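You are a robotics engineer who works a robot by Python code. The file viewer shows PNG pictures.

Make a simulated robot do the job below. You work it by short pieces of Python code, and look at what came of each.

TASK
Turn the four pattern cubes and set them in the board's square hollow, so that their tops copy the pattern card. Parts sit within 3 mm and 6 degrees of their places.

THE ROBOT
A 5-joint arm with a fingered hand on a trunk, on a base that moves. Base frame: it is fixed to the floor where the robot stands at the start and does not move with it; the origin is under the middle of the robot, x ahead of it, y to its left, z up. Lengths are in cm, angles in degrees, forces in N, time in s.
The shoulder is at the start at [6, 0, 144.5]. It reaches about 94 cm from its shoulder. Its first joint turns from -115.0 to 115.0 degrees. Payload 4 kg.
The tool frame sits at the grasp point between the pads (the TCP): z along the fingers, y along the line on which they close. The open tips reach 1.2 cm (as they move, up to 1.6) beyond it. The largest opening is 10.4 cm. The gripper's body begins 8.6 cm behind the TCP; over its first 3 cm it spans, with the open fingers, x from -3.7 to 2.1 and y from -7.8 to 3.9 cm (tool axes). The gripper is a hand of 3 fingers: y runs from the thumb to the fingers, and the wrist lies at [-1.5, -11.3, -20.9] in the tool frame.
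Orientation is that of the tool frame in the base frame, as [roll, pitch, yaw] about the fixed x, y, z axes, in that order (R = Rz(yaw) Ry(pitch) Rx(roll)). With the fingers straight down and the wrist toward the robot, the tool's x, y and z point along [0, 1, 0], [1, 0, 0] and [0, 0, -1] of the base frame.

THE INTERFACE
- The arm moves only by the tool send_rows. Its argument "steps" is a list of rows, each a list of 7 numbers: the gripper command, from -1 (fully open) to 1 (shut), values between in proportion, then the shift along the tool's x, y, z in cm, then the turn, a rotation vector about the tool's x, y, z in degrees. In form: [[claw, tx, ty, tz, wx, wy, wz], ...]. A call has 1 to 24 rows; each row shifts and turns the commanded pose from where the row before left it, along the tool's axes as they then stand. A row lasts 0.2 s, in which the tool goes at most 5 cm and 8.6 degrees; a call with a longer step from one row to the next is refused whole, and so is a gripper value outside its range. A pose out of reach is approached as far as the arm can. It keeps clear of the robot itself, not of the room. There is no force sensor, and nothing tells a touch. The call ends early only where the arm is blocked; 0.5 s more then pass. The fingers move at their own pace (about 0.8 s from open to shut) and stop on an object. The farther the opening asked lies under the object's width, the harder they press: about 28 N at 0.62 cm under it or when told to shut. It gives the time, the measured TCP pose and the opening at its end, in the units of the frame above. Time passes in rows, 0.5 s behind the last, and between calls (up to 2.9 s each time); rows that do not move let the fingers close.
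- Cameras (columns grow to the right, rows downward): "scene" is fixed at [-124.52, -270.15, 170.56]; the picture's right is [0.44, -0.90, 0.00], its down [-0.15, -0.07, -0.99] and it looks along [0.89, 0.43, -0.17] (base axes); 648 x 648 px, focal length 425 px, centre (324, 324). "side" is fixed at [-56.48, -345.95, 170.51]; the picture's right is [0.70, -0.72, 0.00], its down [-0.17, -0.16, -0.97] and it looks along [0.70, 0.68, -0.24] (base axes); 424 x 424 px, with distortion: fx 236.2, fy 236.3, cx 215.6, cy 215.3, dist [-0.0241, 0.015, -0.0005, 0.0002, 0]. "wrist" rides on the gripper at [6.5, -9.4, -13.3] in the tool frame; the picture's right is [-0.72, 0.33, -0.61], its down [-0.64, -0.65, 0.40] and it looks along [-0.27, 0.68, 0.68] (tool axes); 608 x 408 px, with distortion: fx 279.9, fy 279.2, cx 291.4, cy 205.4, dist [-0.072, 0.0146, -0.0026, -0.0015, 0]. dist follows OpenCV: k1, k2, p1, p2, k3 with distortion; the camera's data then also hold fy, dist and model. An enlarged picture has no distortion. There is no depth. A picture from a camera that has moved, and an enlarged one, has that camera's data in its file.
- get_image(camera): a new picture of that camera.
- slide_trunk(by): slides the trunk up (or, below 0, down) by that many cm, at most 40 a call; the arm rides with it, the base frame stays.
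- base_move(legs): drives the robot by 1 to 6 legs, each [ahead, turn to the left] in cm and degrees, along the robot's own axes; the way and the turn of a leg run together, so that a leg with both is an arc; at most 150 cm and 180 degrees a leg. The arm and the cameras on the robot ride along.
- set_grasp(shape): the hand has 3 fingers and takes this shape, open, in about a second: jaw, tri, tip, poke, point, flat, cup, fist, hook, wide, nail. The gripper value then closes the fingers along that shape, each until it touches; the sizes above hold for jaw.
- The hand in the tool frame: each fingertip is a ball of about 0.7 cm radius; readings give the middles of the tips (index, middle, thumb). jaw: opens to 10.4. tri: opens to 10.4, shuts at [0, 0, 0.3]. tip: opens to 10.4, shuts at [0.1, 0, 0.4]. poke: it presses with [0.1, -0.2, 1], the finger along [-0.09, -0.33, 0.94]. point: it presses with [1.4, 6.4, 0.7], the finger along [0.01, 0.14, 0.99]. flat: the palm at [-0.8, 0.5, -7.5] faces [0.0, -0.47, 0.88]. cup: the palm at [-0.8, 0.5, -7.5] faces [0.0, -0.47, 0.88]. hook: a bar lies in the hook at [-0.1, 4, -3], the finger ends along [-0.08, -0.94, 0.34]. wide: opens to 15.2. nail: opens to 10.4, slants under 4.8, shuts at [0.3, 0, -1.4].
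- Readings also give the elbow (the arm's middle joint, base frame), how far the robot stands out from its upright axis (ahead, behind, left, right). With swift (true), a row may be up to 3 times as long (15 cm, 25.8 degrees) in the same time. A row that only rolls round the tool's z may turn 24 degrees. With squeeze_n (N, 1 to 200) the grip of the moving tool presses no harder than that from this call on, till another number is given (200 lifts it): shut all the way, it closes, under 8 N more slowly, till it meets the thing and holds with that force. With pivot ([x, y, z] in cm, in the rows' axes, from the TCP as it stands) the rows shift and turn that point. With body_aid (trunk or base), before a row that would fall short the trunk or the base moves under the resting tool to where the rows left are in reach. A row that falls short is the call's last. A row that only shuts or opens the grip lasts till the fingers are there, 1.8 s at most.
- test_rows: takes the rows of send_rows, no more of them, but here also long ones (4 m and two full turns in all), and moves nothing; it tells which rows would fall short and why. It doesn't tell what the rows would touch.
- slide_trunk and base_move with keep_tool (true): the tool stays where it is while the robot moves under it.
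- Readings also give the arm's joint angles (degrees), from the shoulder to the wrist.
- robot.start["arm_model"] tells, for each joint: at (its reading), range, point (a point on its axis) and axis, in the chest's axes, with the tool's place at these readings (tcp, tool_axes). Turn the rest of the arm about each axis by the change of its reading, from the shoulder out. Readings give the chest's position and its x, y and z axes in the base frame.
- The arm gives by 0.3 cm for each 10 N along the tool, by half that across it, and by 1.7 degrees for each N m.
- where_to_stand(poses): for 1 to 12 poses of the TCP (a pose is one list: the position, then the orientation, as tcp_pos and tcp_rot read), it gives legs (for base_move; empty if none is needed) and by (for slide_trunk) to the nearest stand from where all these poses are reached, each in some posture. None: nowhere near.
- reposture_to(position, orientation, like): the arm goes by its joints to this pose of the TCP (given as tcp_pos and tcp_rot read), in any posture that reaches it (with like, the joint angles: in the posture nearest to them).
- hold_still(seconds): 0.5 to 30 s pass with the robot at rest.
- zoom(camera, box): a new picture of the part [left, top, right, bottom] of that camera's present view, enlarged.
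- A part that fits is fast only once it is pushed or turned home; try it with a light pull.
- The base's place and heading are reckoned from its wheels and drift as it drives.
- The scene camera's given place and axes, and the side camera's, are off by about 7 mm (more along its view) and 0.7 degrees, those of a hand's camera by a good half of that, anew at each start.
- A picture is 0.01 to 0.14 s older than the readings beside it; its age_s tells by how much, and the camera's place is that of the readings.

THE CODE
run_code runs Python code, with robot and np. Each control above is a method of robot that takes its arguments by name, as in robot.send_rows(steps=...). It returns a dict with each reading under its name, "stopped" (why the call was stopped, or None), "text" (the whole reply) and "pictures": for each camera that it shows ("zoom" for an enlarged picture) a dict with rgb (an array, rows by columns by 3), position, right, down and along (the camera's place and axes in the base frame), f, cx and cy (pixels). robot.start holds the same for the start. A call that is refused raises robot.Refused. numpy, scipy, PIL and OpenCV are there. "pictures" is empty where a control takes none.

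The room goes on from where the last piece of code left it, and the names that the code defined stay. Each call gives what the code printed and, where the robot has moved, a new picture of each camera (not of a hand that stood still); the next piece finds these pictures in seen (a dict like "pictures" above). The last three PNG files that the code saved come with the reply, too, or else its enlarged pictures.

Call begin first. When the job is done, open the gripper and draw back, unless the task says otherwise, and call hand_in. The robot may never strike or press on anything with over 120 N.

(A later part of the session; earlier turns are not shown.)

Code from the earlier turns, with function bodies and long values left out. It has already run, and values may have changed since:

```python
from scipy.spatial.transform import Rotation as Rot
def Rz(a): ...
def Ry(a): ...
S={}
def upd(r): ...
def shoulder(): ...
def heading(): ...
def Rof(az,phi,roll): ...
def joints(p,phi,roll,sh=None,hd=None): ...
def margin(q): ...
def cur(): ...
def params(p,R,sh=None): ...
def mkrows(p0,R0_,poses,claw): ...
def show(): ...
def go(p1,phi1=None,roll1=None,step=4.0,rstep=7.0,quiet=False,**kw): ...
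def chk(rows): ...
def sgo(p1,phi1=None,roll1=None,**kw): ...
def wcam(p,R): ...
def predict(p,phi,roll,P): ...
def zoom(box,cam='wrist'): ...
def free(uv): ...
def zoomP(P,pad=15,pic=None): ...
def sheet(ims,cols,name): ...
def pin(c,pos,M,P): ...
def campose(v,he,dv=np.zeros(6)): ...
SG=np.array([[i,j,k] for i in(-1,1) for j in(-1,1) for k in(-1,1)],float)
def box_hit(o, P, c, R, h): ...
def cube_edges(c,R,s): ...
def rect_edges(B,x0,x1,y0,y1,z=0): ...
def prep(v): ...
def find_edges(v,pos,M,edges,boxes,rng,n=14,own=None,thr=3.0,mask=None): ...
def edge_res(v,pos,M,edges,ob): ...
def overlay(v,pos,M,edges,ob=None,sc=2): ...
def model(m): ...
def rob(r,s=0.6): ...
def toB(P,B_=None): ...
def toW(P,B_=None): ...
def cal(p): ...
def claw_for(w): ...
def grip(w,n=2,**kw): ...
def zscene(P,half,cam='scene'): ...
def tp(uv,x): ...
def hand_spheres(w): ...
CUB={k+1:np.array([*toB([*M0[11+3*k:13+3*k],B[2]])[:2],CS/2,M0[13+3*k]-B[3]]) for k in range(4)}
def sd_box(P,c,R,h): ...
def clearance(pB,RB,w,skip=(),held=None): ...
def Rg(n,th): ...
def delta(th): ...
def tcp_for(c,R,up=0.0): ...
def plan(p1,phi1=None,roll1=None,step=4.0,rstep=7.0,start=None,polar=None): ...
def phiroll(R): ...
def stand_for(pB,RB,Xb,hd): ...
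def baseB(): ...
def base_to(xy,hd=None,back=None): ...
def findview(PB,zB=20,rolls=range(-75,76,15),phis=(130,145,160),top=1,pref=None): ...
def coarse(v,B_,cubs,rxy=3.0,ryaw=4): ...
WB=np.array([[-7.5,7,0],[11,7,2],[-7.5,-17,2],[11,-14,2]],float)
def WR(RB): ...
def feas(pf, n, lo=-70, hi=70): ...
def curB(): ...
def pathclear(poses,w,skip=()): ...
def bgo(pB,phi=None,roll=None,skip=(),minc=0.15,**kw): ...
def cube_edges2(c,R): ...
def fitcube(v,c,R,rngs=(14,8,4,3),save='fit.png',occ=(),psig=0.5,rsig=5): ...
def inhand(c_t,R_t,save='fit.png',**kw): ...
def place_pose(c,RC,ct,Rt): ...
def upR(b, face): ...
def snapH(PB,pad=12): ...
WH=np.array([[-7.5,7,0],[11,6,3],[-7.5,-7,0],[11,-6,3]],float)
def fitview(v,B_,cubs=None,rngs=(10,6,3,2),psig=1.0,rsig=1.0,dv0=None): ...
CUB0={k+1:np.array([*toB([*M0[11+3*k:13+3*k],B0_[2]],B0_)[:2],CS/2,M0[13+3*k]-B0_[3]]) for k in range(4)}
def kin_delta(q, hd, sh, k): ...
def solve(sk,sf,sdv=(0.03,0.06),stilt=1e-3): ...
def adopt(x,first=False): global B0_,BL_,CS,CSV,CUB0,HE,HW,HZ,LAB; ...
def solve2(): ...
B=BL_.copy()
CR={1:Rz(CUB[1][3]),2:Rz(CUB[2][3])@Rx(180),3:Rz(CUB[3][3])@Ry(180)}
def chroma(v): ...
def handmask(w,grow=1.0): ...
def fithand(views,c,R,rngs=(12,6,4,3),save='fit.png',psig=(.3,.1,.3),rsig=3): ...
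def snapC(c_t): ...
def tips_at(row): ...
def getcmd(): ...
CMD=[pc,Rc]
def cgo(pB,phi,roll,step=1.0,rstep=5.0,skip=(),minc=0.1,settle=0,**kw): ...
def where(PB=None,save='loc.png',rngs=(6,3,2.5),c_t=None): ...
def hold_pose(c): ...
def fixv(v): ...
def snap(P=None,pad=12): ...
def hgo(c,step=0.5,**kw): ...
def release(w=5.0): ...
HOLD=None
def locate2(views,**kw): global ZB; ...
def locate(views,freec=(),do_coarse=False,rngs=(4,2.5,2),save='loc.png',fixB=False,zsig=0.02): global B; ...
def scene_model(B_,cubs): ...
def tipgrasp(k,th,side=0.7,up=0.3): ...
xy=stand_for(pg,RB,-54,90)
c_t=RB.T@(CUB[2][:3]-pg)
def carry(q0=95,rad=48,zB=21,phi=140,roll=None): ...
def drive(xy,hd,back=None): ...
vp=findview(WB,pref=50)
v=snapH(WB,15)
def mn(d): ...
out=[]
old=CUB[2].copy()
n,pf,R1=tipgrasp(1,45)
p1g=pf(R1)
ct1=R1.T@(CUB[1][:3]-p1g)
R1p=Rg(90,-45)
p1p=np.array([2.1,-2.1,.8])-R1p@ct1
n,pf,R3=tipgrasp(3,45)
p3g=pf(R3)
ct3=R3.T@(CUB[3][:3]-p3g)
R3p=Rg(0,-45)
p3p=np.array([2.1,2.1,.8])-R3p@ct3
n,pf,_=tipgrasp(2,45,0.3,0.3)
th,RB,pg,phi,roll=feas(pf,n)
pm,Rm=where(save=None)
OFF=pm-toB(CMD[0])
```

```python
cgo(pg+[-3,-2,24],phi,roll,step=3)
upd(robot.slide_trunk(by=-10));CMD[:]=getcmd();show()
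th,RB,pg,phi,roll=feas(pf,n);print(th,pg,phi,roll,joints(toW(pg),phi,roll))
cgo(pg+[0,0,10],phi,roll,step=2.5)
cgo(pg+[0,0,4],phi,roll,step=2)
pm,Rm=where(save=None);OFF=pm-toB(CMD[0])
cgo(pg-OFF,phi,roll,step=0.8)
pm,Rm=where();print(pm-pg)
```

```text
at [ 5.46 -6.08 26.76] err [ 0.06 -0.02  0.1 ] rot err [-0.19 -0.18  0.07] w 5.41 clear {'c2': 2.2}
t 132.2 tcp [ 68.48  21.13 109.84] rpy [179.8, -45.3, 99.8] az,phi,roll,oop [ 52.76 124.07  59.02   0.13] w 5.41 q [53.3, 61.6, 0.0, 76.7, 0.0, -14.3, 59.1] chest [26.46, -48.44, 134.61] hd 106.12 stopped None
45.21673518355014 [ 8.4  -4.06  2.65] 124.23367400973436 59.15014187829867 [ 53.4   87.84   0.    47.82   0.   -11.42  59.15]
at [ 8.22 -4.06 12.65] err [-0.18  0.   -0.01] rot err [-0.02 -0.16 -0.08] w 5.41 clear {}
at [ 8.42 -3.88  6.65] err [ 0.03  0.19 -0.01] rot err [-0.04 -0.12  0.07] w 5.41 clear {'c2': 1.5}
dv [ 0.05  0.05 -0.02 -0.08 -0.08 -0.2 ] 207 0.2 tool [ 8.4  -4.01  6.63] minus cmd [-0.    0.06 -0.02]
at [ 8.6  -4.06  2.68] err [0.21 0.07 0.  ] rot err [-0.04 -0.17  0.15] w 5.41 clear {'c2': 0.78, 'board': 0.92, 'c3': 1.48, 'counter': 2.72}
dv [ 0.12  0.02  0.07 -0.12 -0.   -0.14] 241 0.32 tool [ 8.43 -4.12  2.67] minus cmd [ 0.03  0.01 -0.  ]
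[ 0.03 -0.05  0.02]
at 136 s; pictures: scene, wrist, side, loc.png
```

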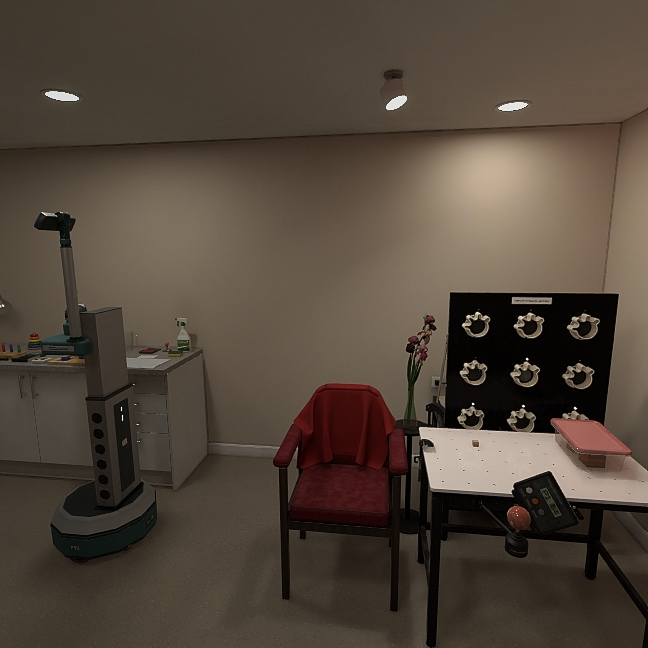

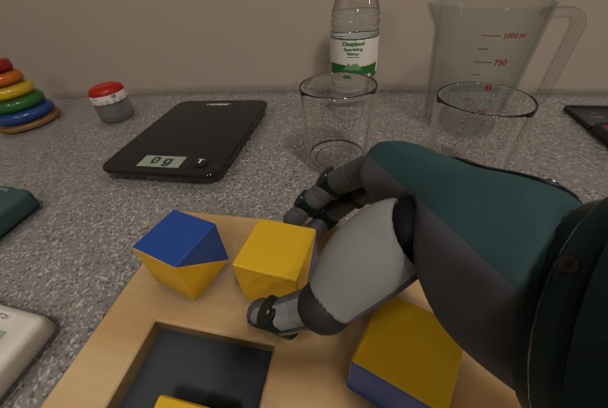

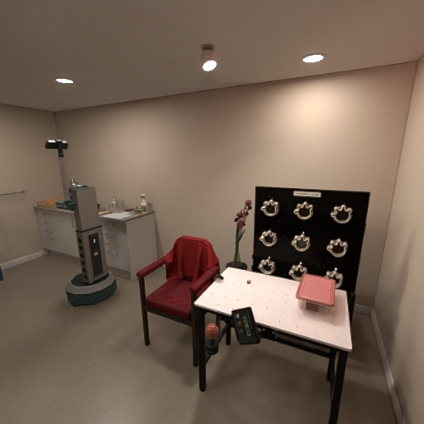

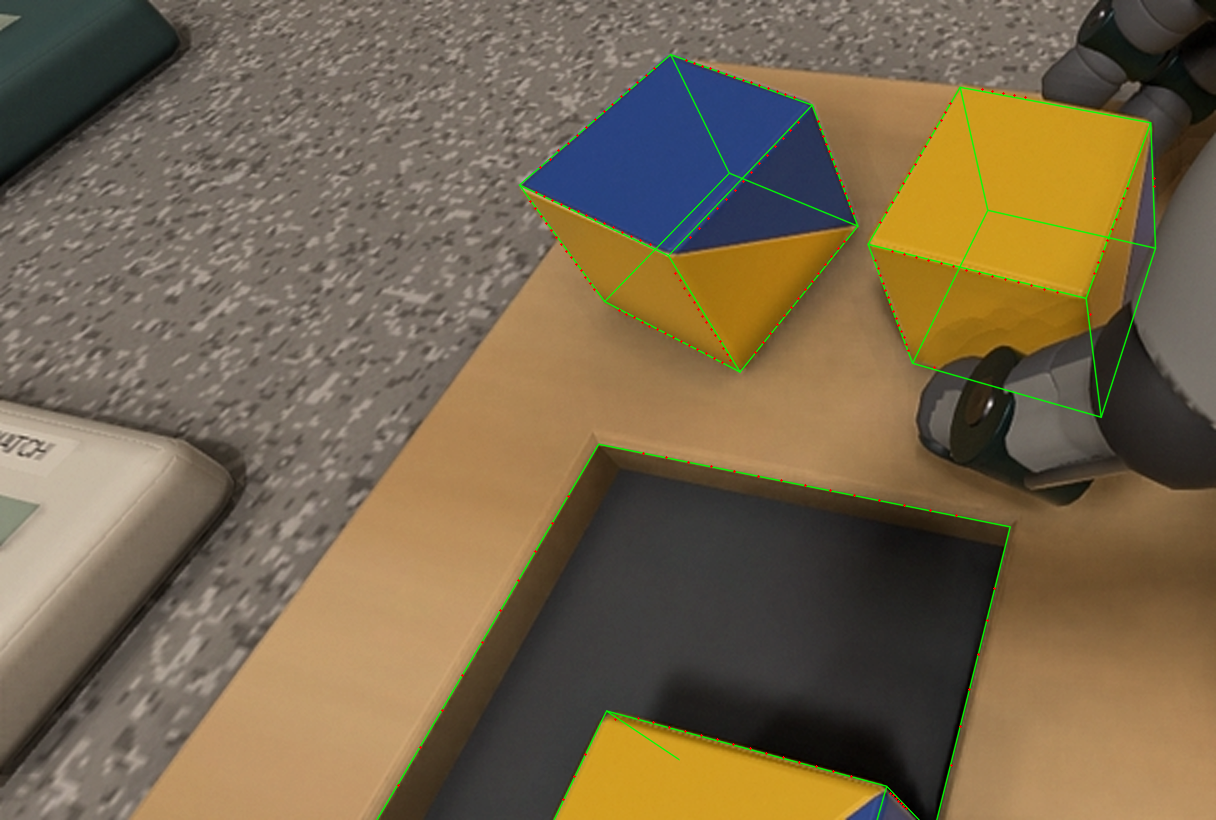

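```python
def take(k,pm,Rm):
    global HOLD,HK
    c_t=Rm.T@(CUB[k][:3]-pm);R_t=Rm.T@CR[k];print('before',c_t)
    grip(0,2,squeeze_n=12);CUB.pop(k);HK=k
    pc_=toB(CMD[0]);_,phi,roll,_=params(*CMD)
    cgo(pc_+[0,0,2],phi,roll,step=0.7,minc=-0.2);cgo(pc_+[0,0,9],phi,roll,step=2.5)
    c_t[1]=-0.08;h=snapC(c_t);HOLD=fithand([h],c_t,R_t,rsig=1.5,psig=(.1,.1,.1));return h
take(2,pm,Rm)
pc_=toB(CMD[0]);_,phi,roll,_=params(*CMD)
cgo(np.array([-2,-8,19.]),phi,roll,step=3)
cgo(np.array([-5,-14,19.]),124,-59,step=3,rstep=7)
def face_up():
    p,R=curB();RC=R@HOLD[1];f=1 if RC[2,1]>0 else -1;b=RC@[1,0,1];return f,np.degrees(np.arctan2(b[1],b[0])),RC[2,1]
f,b,u=face_up();print(f,b,u);TGT=upR(b,f)
p_,phi,roll,ye,R_=hold_pose([-4,-16.5,2]);TGT=upR(b+ye,f);p_,phi,roll,ye,R_=hold_pose([-4,-16.5,2]);print(p_,phi,roll,ye,clearance(p_,R_,5.0),joints(toW(p_),phi,roll))
OFF=np.zeros(3);hgo([-4,-16.5,8],step=2.5)
h=snapC(HOLD[0]);HOLD=fithand([h],*HOLD,rsig=1.5,psig=(.1,.1,.1),save='fit2.png')
```

```text
before [-0.13 -0.04  0.82]
grip 0 -> 3.42 [[0.58, 2.5, 0.43], [-1.1, 2.49, 0.38], [-0.02, -2.45, 0.33]] None
at [ 8.44 -4.13  4.71] err [ 0.04 -0.01  0.03] rot err [-0.04 -0.16  0.12] w 3.45 clear {'board': 1.59, 'c3': 2.06}
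at [ 8.42 -4.15 11.73] err [ 0.02 -0.03  0.05] rot err [-0.01 -0.3  -0.1 ] w 3.45 clear {}
hand fit d [ 0.02  0.1  -0.1  -0.53 -0.23 -0.79] c [-0.11  0.02  0.72] n [136] med 0.24
at [-1.93 -8.05 18.96] err [ 0.07 -0.05 -0.04] rot err [ 0.32 -0.21  0.07] w 3.45 clear {}
at [ -5.09 -13.93  19.02] err [-0.09  0.07  0.02] rot err [-0.06  0.17  0.06] w 3.41 clear {}
1 41.4250522515885 0.9999643616572511
[ -4.58 -16.45   2.43] 124.39363061531917 -58.59884035335778 6.252564234507493e-07 {'board': 1.04, 'counter': 2.84} [ 49.85  66.41   0.    98.96   0.   -40.97 -58.6 ]
at [ -4.57 -16.37   8.4 ] err [ 0.01  0.09 -0.04] rot err [ 0.02 -0.06 -0.01] w 3.4 clear {}
hand fit d [ 0.05 -0.04  0.03  0.06  1.39  0.1 ] c [-0.06 -0.02  0.74] n [136] med 0.34
at 147 s; pictures: scene, wrist, side, fit.png, fit2.png
```

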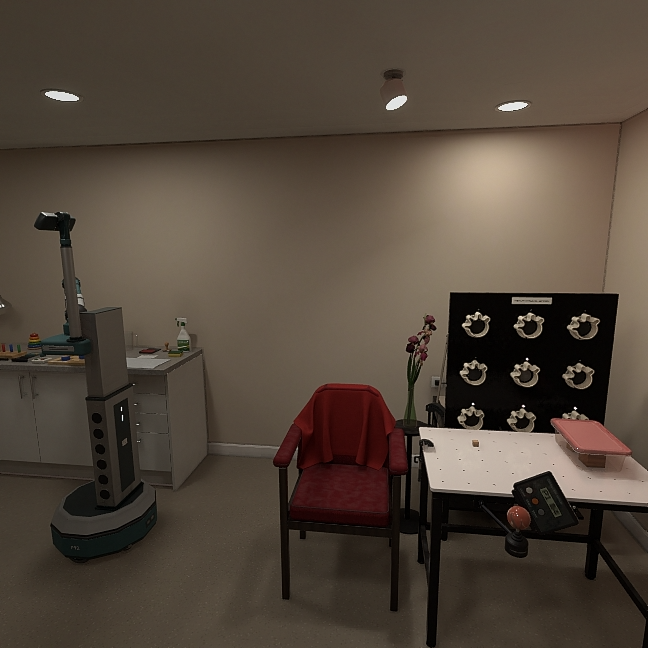

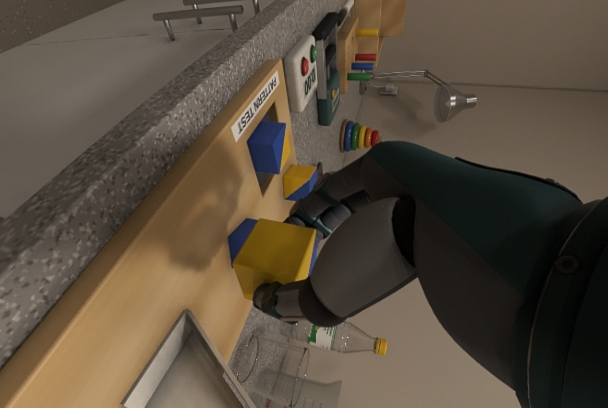

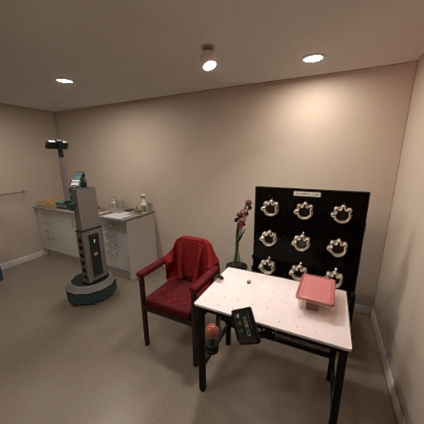

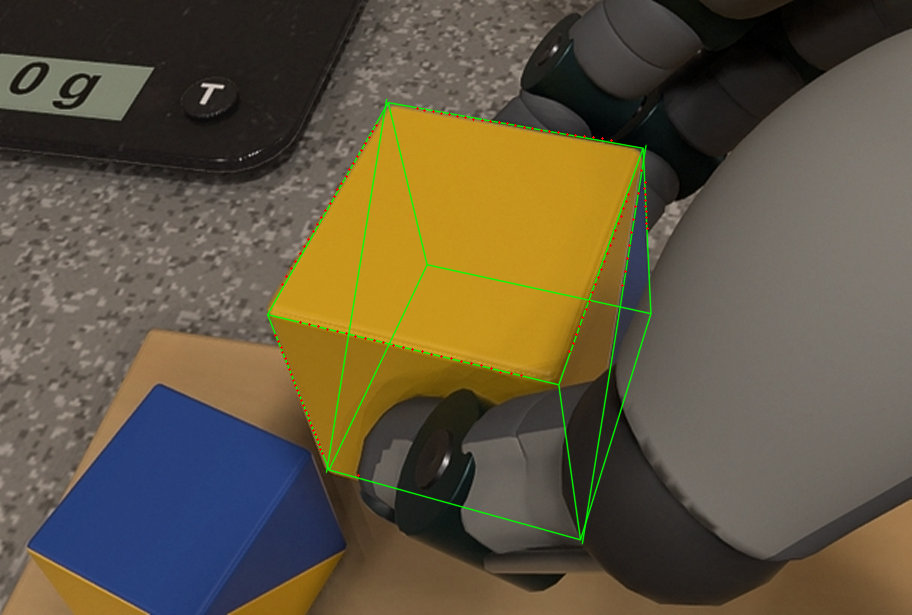

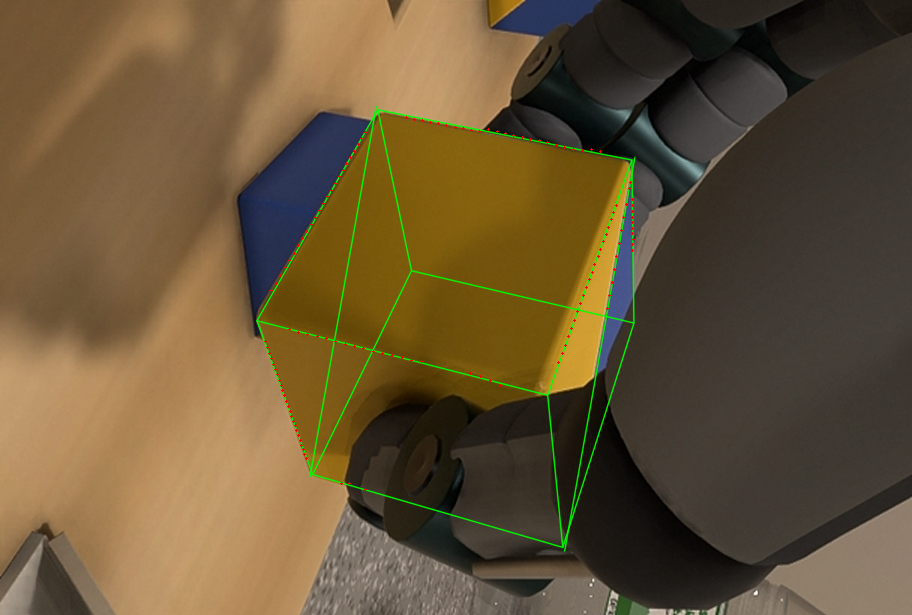

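```python
hgo([-4,-16.5,3],step=1.2);hgo([-4,-16.5,2.02],step=0.3)
def put(c,w=5.2,up=4):
    global HOLD
    p,R=toB(CMD[0]),Rz(-B[3])@CMD[1];f,b,u=face_up();release(w);HOLD=None
    CUB[HK]=np.array([*c,(b-45+45)%90-45]);CR[HK]=upR(b,f)
    _,phi,roll,_=params(*CMD);cgo(p+[0,0,up],phi,roll,step=0.8,minc=-0.05);return p,phi,roll
pc_,phi,roll=put([-4,-16.5,2]);cgo(pc_+[0,0,17],phi,roll,step=3)
WB2=np.array([[-7.5,7,0],[11,7,2],[-7.5,-19,2],[8,-14,2]],float)
vp=findview(WB2,pref=-30);print(toB(vp[0]),vp[1:])
cgo(toB(vp[0]),*vp[1:],step=4,rstep=7)
v=snapH(WB2,15);locate([v],freec=(1,2,3,4),rngs=(6,3,2))
```

```text
at [ -4.44 -16.42   3.5 ] err [0.13 0.   0.03] rot err [ 0.17 -0.24  0.24] w 3.4 clear {'board': 2.07}
at [ -4.61 -16.45   2.63] err [-0.04 -0.03  0.14] rot err [ 0.12 -0.13  0.16] w 3.4 clear {'board': 1.09, 'counter': 2.89}
released 5.07 None
at [ -4.51 -16.32   6.62] err [0.06 0.1  0.13] rot err [ 0.12 -0.11  0.13] w 5.13 clear {'board': 1.76, 'c2': 0.59}
at [ -4.42 -16.46  19.38] err [ 0.16 -0.05 -0.11] rot err [ 0.17 -0.28  0.3 ] w 5.13 clear {'c2': 2.36}
[  1.   -12.75  20.  ] (145, -30)
at [  0.98 -12.7   20.07] err [-0.02  0.05  0.07] rot err [ 0.06  0.22 -0.1 ] w 5.13 clear {}
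B [61.5  25.39 93.09 15.99] dB [ 0.02 -0.07 -0.    0.16] n [545] med 0.17 {1: array([  8.35,   3.33,   2.  , -13.45]), 2: array([ -4.08, -16.54,   2.  ,  -5.73]), 3: array([  3.76, -11.09,   2.  , -20.74]), 4: array([-2.06, -2.14,  0.8 , -0.31])}
at 157 s; pictures: scene, wrist, side, loc.png
```

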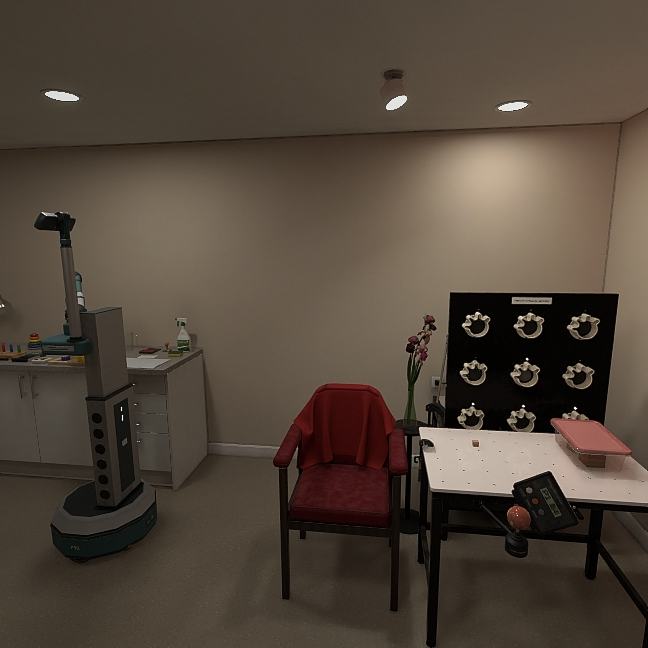

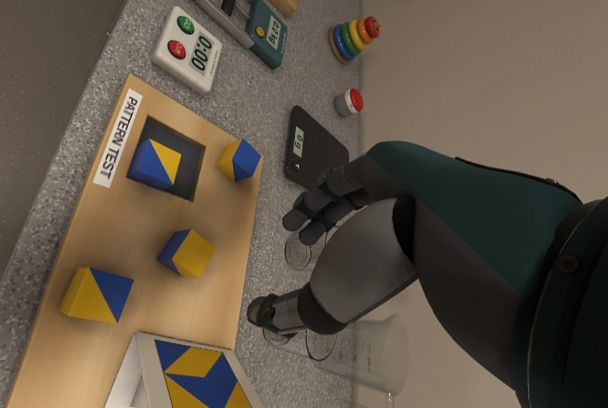

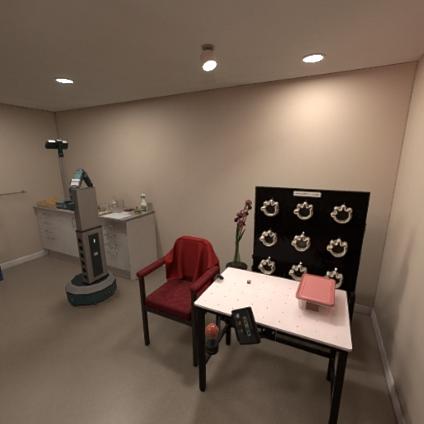

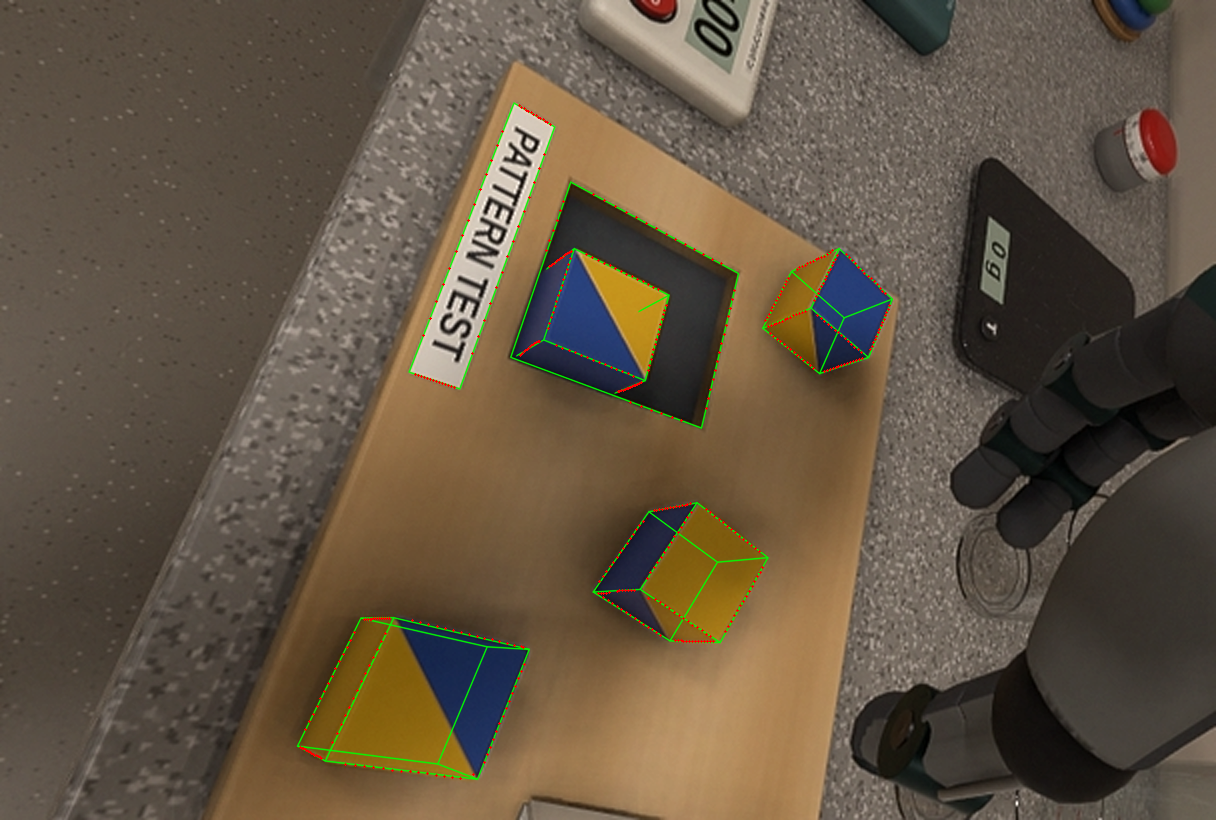

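```python
CR[1]=Rz(CUB0[1][3]);CUB[1]=CUB0[1].copy();CR[3]=Rz(CUB0[3][3])@Ry(180);CUB[3]=CUB0[3].copy();CUB[4]=np.array([-2.04,-2.13,.8,0])
n,pf,RB=tipgrasp(1,45,0.7,0.3);xy=stand_for(pf(RB),RB,baseB()[0][0],90);print(xy,baseB())
def slide_to(Y):
    c,h=baseB();D=(Y-c[1])/np.sin(np.radians(h));r=upd(robot.base_move(legs=[[float(D),0]]));CMD[:]=getcmd();print('drove',round(D,1),r['stopped'],baseB())
cgo(np.array([-3,-20,22.]),145,0,step=4,rstep=7)
slide_to(xy[1])
def relocate(PB,pref=None,freec=(),**kw):
    vp=findview(PB,pref=pref,**kw);print(toB(vp[0]),vp[1:]);cgo(toB(vp[0]),*vp[1:],step=4,rstep=7)
    v=snapH(PB,15);locate([v],do_coarse=True,freec=freec);return v
relocate(WH,50)
grip(5.5)
th,RB,pg,phi,roll=feas(pf,n);print(th,pg,phi,roll,clearance(pg,RB,5.4),joints(toW(pg),phi,roll))
cgo(pg+[0,0,15],phi,roll,step=4,rstep=7)
cgo(pg+[0,0,4],phi,roll,step=2.5)
pm,Rm=where(save=None);OFF=pm-toB(CMD[0])
cgo(pg-OFF,phi,roll,step=0.8)
pm,Rm=where(save='loc2.png');print(pm-pg)
```

```text
[-54.03 -41.07] (array([-54.03, -61.31]), np.float64(90.1299819813429))
at [ -3.02 -19.91  22.02] err [-0.02  0.09  0.02] rot err [-0.5   0.29  0.04] w 5.13 clear {}
drove 20.2 None (array([-54.22, -41.47]), np.float64(90.1299819813429))
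[ 5.75 -8.   20.  ] (160, 30)
at [ 5.65 -8.05 20.1 ] err [-0.1  -0.05  0.1 ] rot err [-0.07 -0.18 -0.03] w 5.13 clear {}
coarse 11.22 [ 0.   -0.12  0.    0.  ]
B [61.5  25.21 93.09 15.9 ] dB [-0.   -0.18 -0.   -0.1 ] n [453] med 0.27 {}
grip 5.5 -> 5.39 [[0.64, 3.36, 0.37], [-1.11, 3.51, 0.41], [0.01, -3.5, 0.3]] None
45.49683237151606 [8.12 2.53 2.65] 124.04138608134556 59.39620674376959 {'board': 0.9, 'counter': 2.7, 'c1': 0.78} [ 61.79  76.28   0.    76.     0.   -28.24  59.4 ]
at [ 8.19  2.54 17.79] err [0.07 0.   0.14] rot err [-0.1  -0.15  0.05] w 5.4 clear {}
at [8.13 2.57 6.73] err [0.   0.03 0.08] rot err [-0.1  -0.12  0.01] w 5.4 clear {'c1': 1.49}
dv [ 0.04  0.15 -0.03 -0.   -0.02 -0.01] 81 0.12 tool [8.09 2.63 6.67] minus cmd [-0.03  0.1   0.01]
at [8.16 2.39 2.71] err [ 0.01 -0.05  0.07] rot err [-0.1  -0.14  0.04] w 5.4 clear {'c1': 0.72, 'board': 0.89, 'counter': 2.69}
dv [ 0.15  0.16  0.   -0.01 -0.09  0.18] 137 0.22 tool [8.11 2.44 2.69] minus cmd [-0.05 -0.    0.05]
[-0.02 -0.1   0.04]
at 167 s; pictures: scene, wrist, side, loc.png, loc2.png
```

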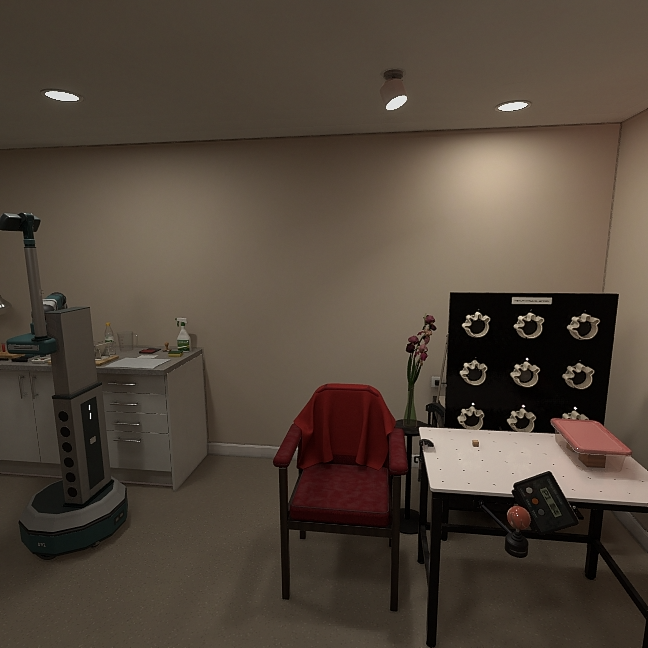

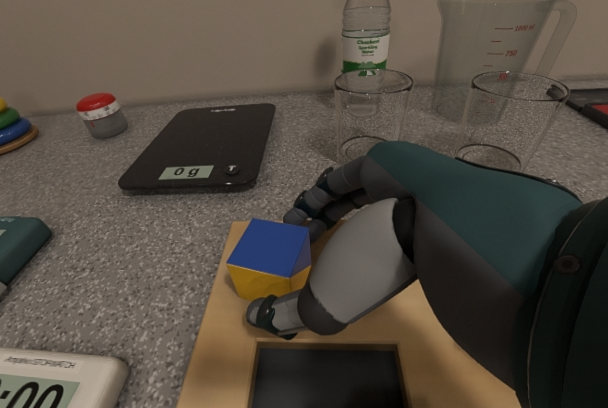

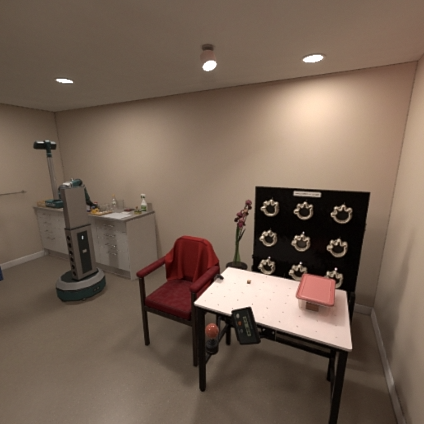

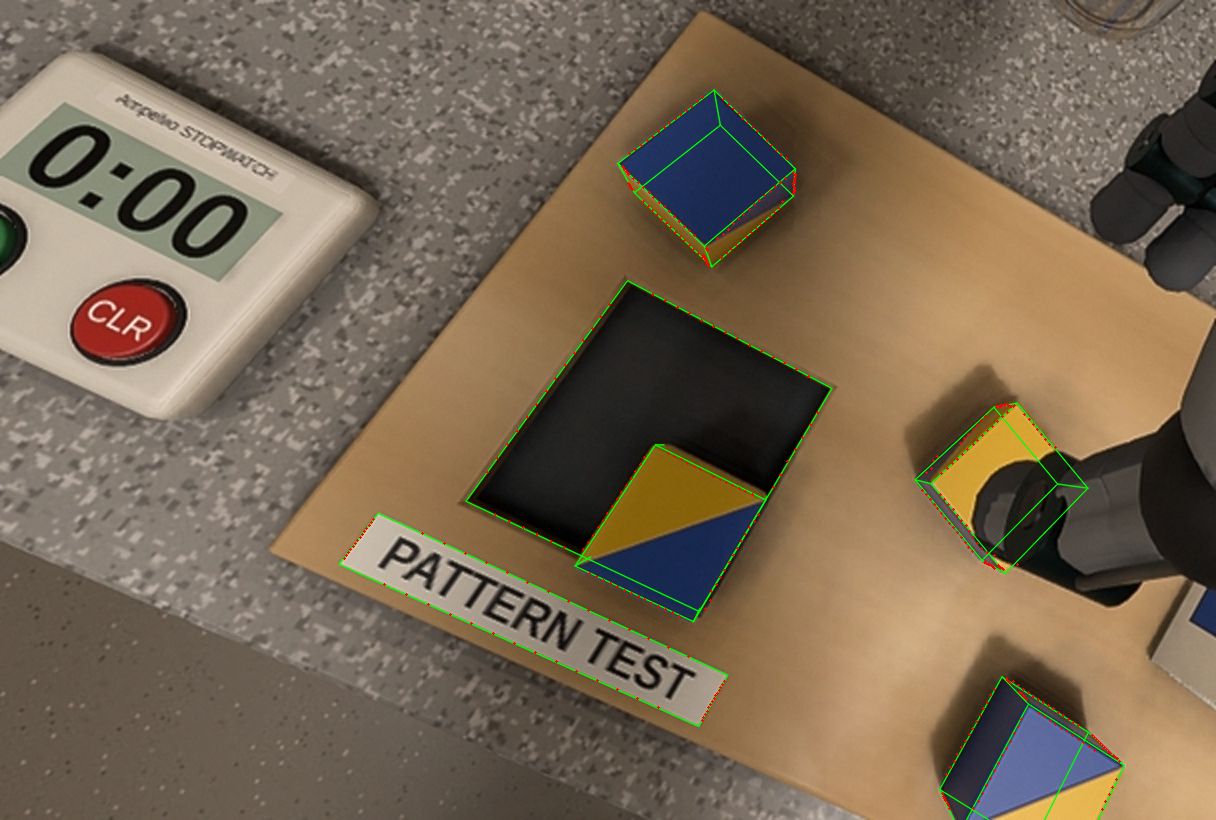

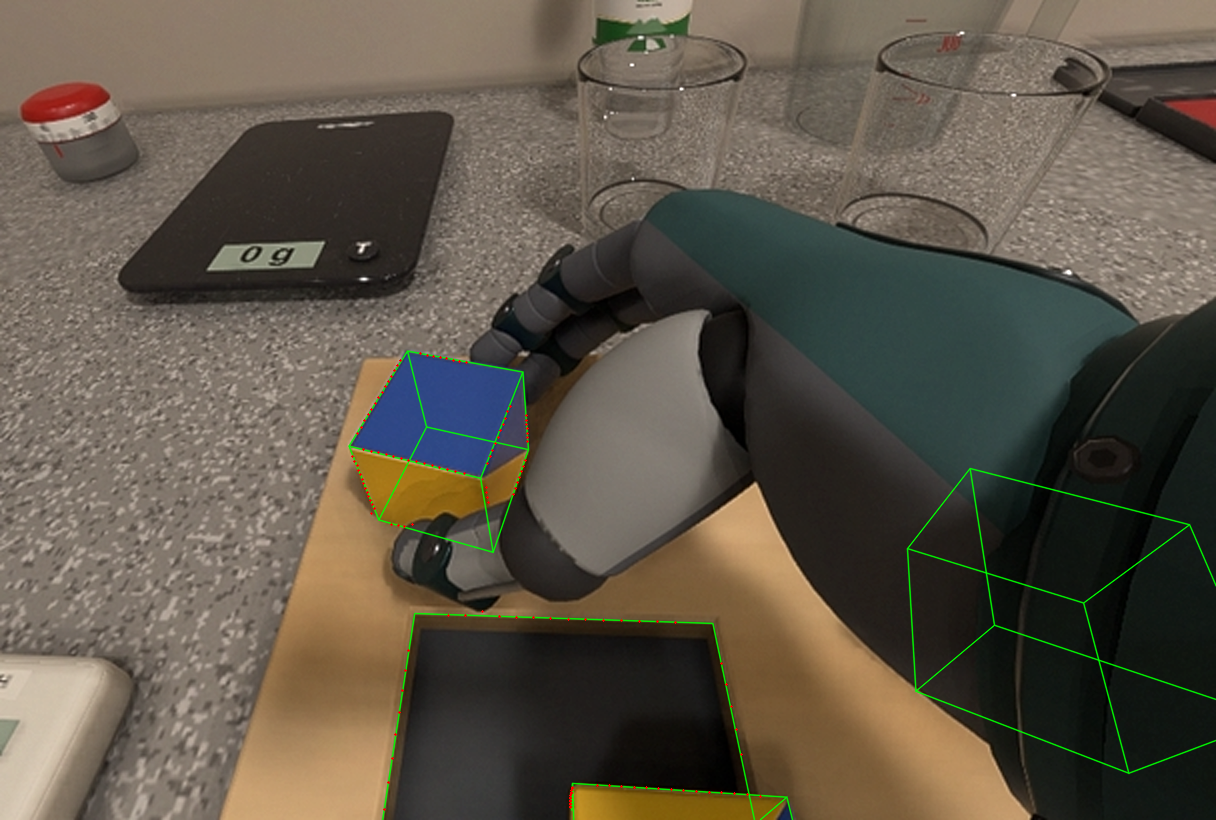

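```python
h1=take(1,pm,Rm)
pc_=toB(CMD[0]);_,phi,roll,_=params(*CMD)
cgo(np.array([2,0,20.]),phi,roll,step=3)
cgo(np.array([-3,0,20.]),130,-59,step=3,rstep=7)
f,b,u=face_up();print(f,b,u);TGT=upR(135,f)
h2=snapC(HOLD[0]);HOLD=fithand([h1,h2],*HOLD,rsig=1.5,psig=(.1,.1,.1),save='fit2.png')
pP,RP=place_pose([2.13,-2.13,.8],TGT,*HOLD);print(pP,phiroll(RP),clearance(pP,RP,3.4),clearance(pP,RP,4.9))
xy=stand_for(pP,RP,baseB()[0][0],90);print(xy)
```

```text
before [ 0.17 -0.01  1.16]
grip 0 -> 3.43 [[0.66, 2.33, 0.4], [-1.09, 2.22, 0.36], [0.0, -2.7, 0.33]] None
at [8.04 2.31 4.78] err [-0.11 -0.13  0.14] rot err [-0.1  -0.15  0.06] w 3.43 clear {'board': 1.56}
at [ 7.92  2.36 11.77] err [-0.23 -0.07  0.13] rot err [-0.1  -0.09 -0.03] w 3.43 clear {}
hand fit d [ 0.06 -0.04 -0.12  0.44  0.66  0.77] c [ 0.22 -0.12  1.03] n [168] med 0.35
at [ 1.8  -0.02 20.14] err [-0.2  -0.02  0.14] rot err [ 0.27  0.29 -0.2 ] w 3.3 clear {}
at [-3.   -0.02 20.  ] err [ 0.   -0.02  0.  ] rot err [ 0.13  0.25 -0.17] w 3.39 clear {}
-1 123.71961170088274 -0.9951476690773223
hand fit d [0.02 0.   0.04 0.89 0.73 0.48] c [ 0.25 -0.12  1.07] n [162, 177] med 0.51
[ 1.53 -2.03  1.72] (np.float64(48.43904840935316), np.float64(123.78914758618261), np.float64(-59.79049782021601)) {'board': 0.31, 'counter': 2.11, 'c3': 2.97, 'c4': 0.24} {'board': 0.31, 'counter': 2.11, 'c3': 2.44, 'c4': 0.79}
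[-54.07 -67.26]
at 176 s; pictures: scene, wrist, side, fit.png, fit2.png
```

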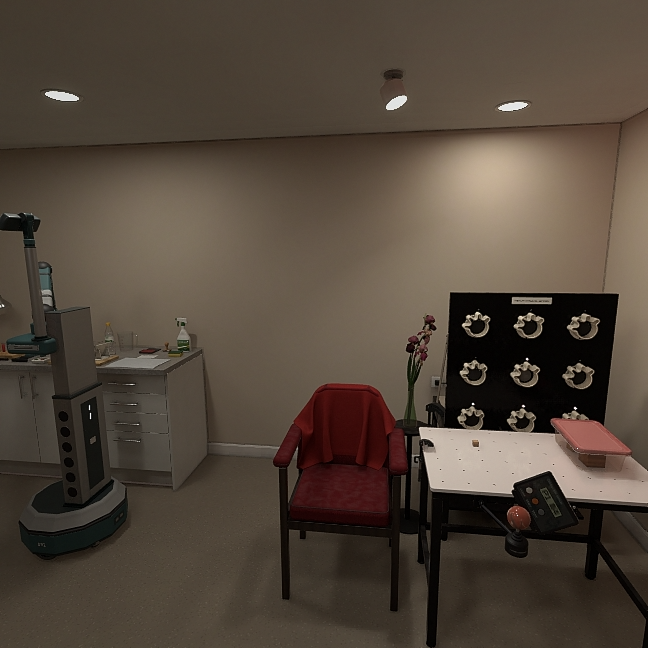

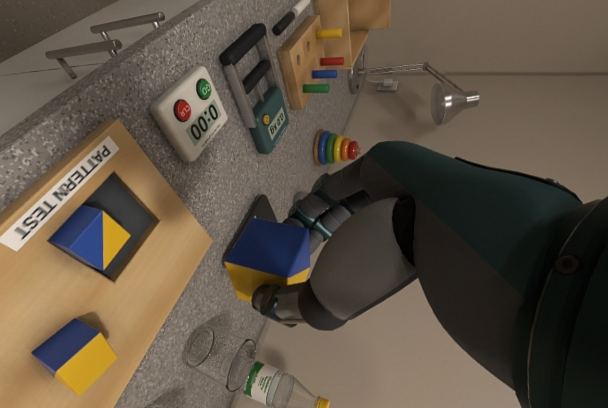

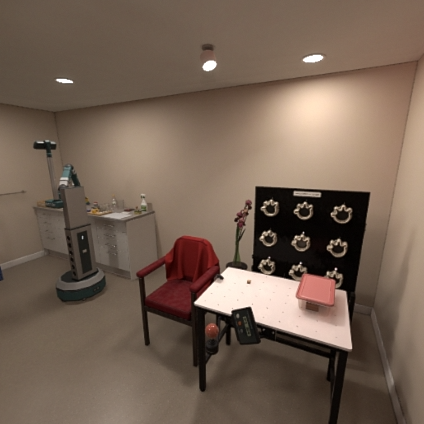

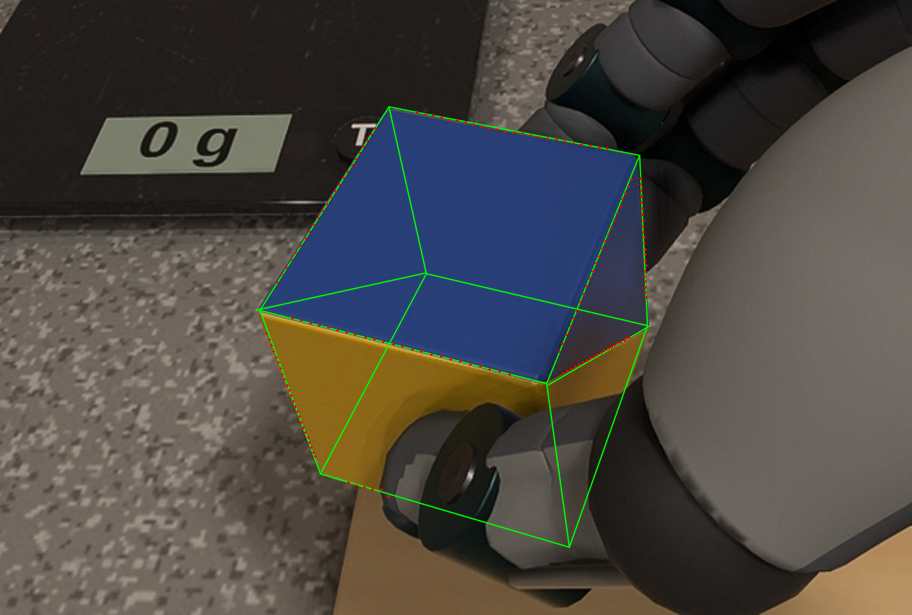

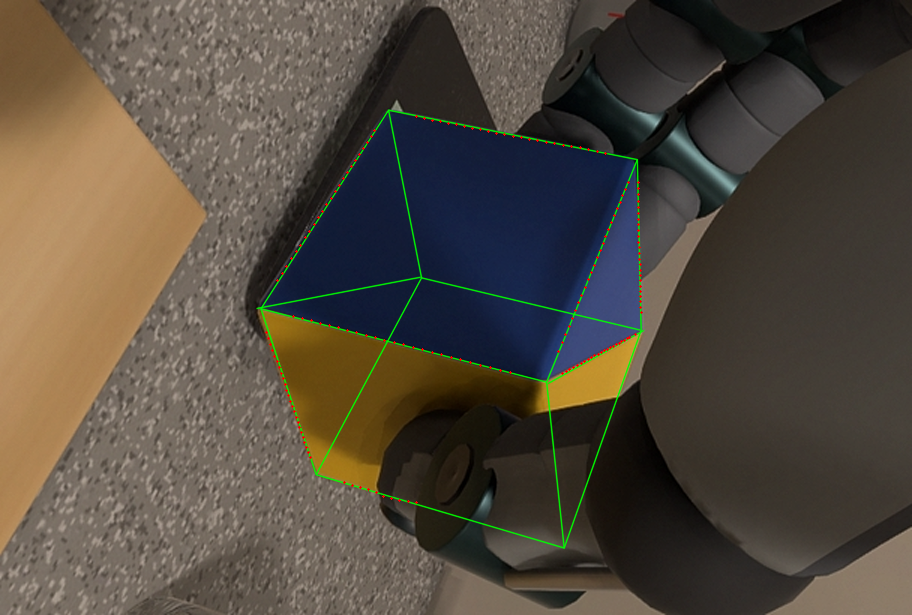

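```python
slide_to(xy[1])
_,phi,roll=phiroll(WR(RP))
cgo(np.array([4,-5,16.]),phi+10,roll+10,step=3,rstep=7)
va=snapH(WH);locate([va],do_coarse=True,save=None)
cgo(np.array([3,-2,10.]),phi,roll,step=3,rstep=7)
vb=snapH(WH);locate([va,vb])
h3=snapC(HOLD[0]);HOLD=fithand([h3],*HOLD,rsig=1.5,psig=(.1,.1,.1),save='fit2.png')
p_,phi,roll,ye,R_=hold_pose([2.13,-2.13,.8]);print(p_,phi,roll,'yaw err',ye,clearance(p_,R_,3.4),joints(toW(p_),phi,roll))
```

```text
drove -25.7 None (array([-54.16, -66.61]), np.float64(90.09447687459084))
at [ 4.   -4.91 15.79] err [ 0.    0.09 -0.21] rot err [ 0.2   0.03 -0.17] w 3.4 clear {}
coarse 8.01 [-0.12  0.24  0.    0.  ]
B [61.41 25.48 93.09 15.96] dB [-0.09  0.27 -0.    0.07] n [261] med 0.12 {}
at [ 2.97 -1.99 10.01] err [-0.03  0.01  0.01] rot err [ 0.16  0.2  -0.06] w 3.35 clear {}
B [61.49 25.44 93.11 15.91] dB [ 0.08 -0.04  0.02 -0.05] n [261, 230] med 0.14 {}
hand fit d [-0.04 -0.05 -0.02 -0.86  2.28 -1.44] c [ 0.2  -0.17  1.06] n [160] med 0.21
[ 1.47 -2.    1.66] 121.87248126835726 -61.34352313680297 yaw err 2.316911944658344 {'board': 0.26, 'counter': 2.06, 'c4': 0.21} [ 41.78  89.     0.    44.3    0.   -11.42 -61.34]
at 182 s; pictures: scene, wrist, side, loc.png, fit2.png
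```

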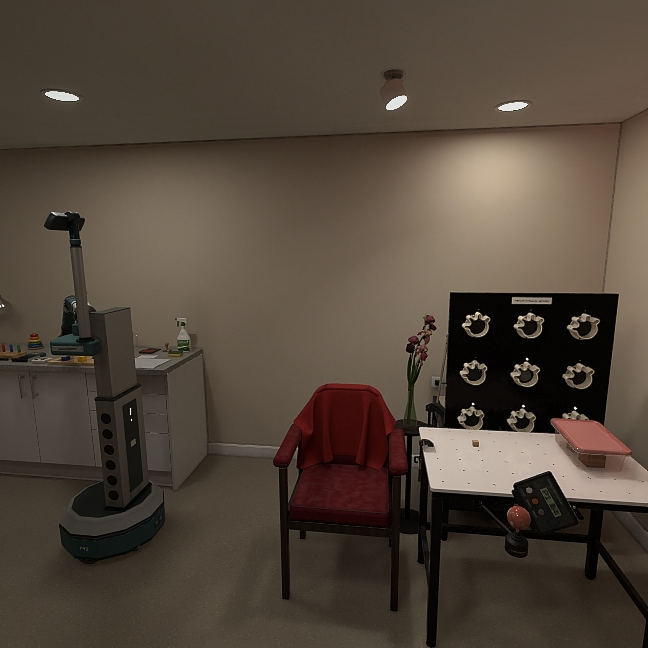

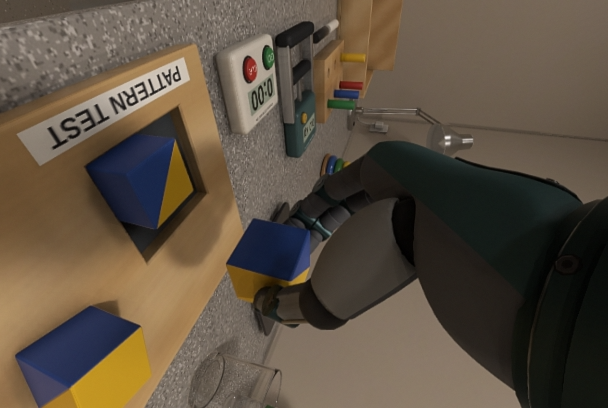

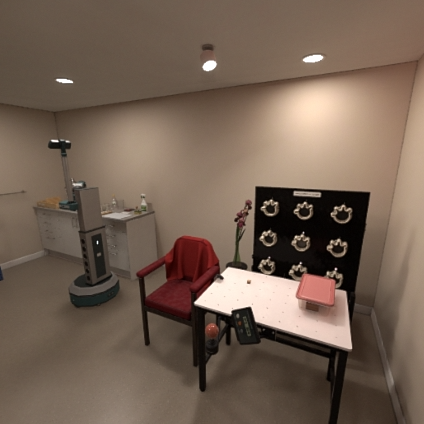

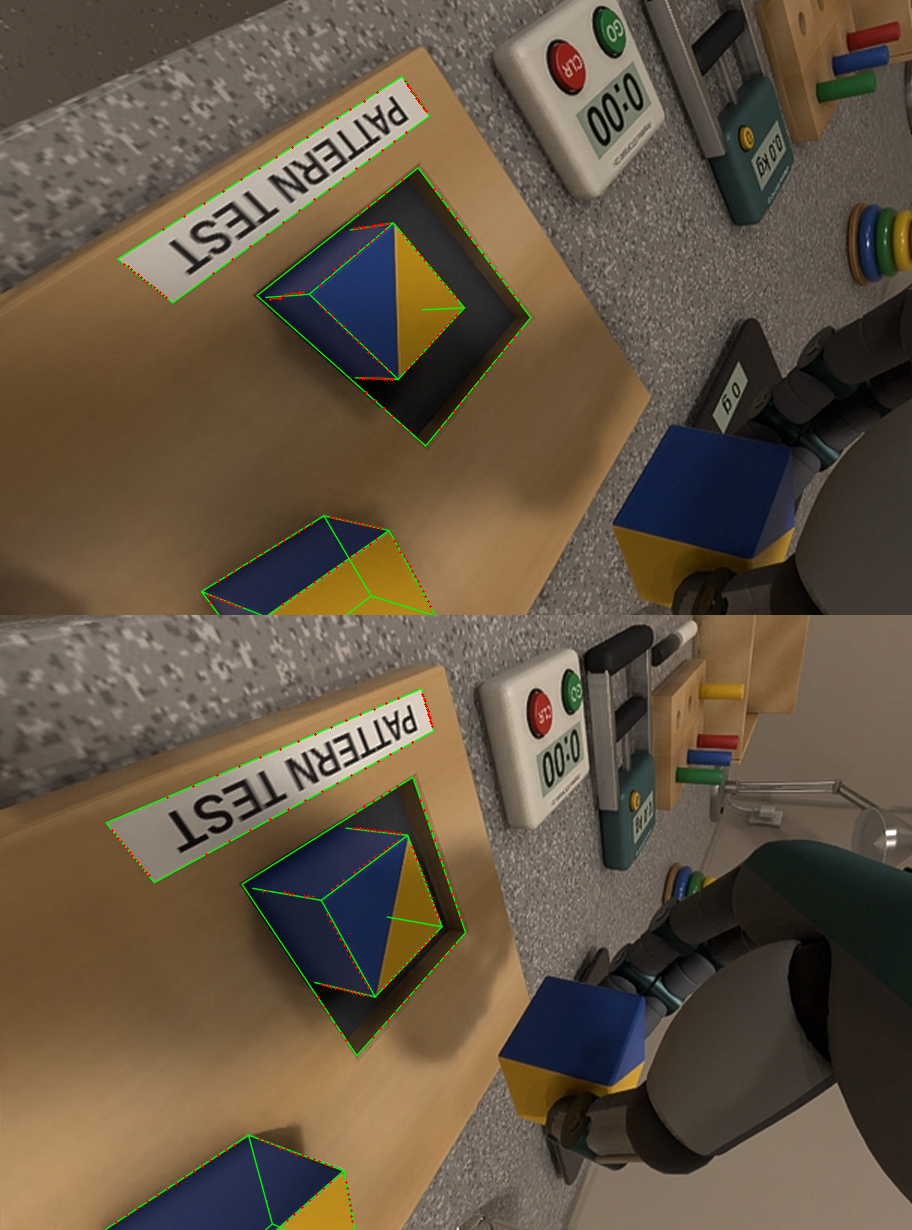

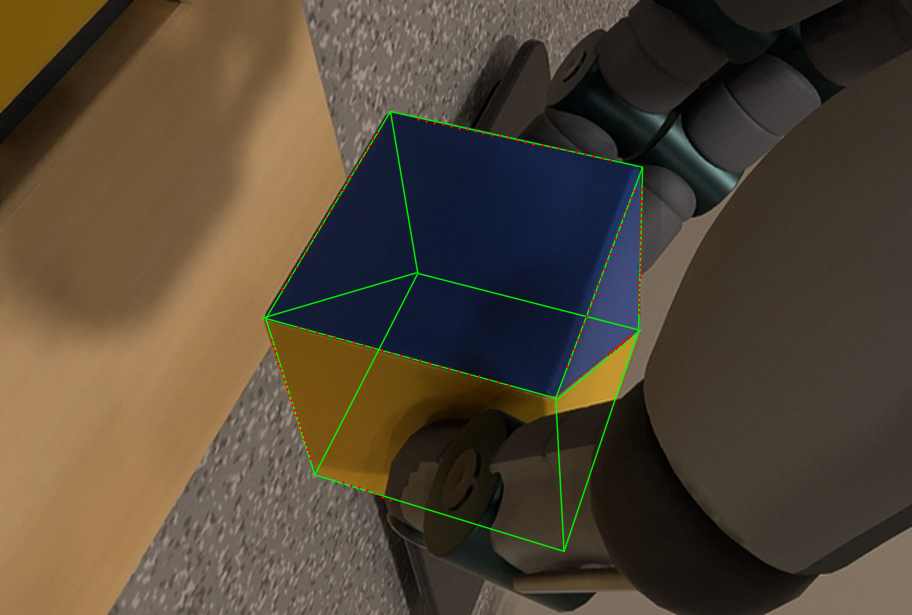

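```python
H0=(HOLD[0].copy(),HOLD[1].copy())
def hfit(save=None):
    global HOLD
    h=snapC(H0[0]);c,R=fithand([h],*HOLD,rsig=2.5,psig=(.15,.15,.15),save=save);print('   since ref',c-H0[0],Rot.from_matrix(R@H0[1].T).as_rotvec(degrees=True),S['time'],S['fingertips']);HOLD=(c,R);return h
hfit()
upd(robot.hold_still(seconds=4));hfit()
upd(robot.hold_still(seconds=4));hfit('fit.png')
```

```text
hand fit d [ 0.   -0.    0.   -0.03  0.04 -0.02] c [ 0.21 -0.17  1.06] n [160] med 0.16
   since ref [ 0. -0.  0.] [-0.03  0.04 -0.02] 181.5 [[0.64, 2.29, 0.3], [-1.11, 2.27, 0.46], [-0.17, -2.67, 0.26]]
hand fit d [ 0.04  0.    0.01 -0.17 -0.05  1.5 ] c [ 0.25 -0.17  1.06] n [160] med 0.18
   since ref [0.04 0.   0.01] [-0.2  -0.01  1.48] 185.5 [[0.64, 2.29, 0.3], [-1.11, 2.27, 0.46], [0.02, -2.71, 0.3]]
hand fit d [-0.01 -0.01 -0.    0.01 -0.22 -0.74] c [ 0.23 -0.18  1.06] n [161] med 0.18
   since ref [ 0.03 -0.01  0.  ] [-0.19 -0.23  0.74] 189.5 [[0.64, 2.29, 0.3], [-1.04, 2.25, 0.39], [0.02, -2.71, 0.3]]
at 190 s; pictures: scene, wrist, side, fit.png
```

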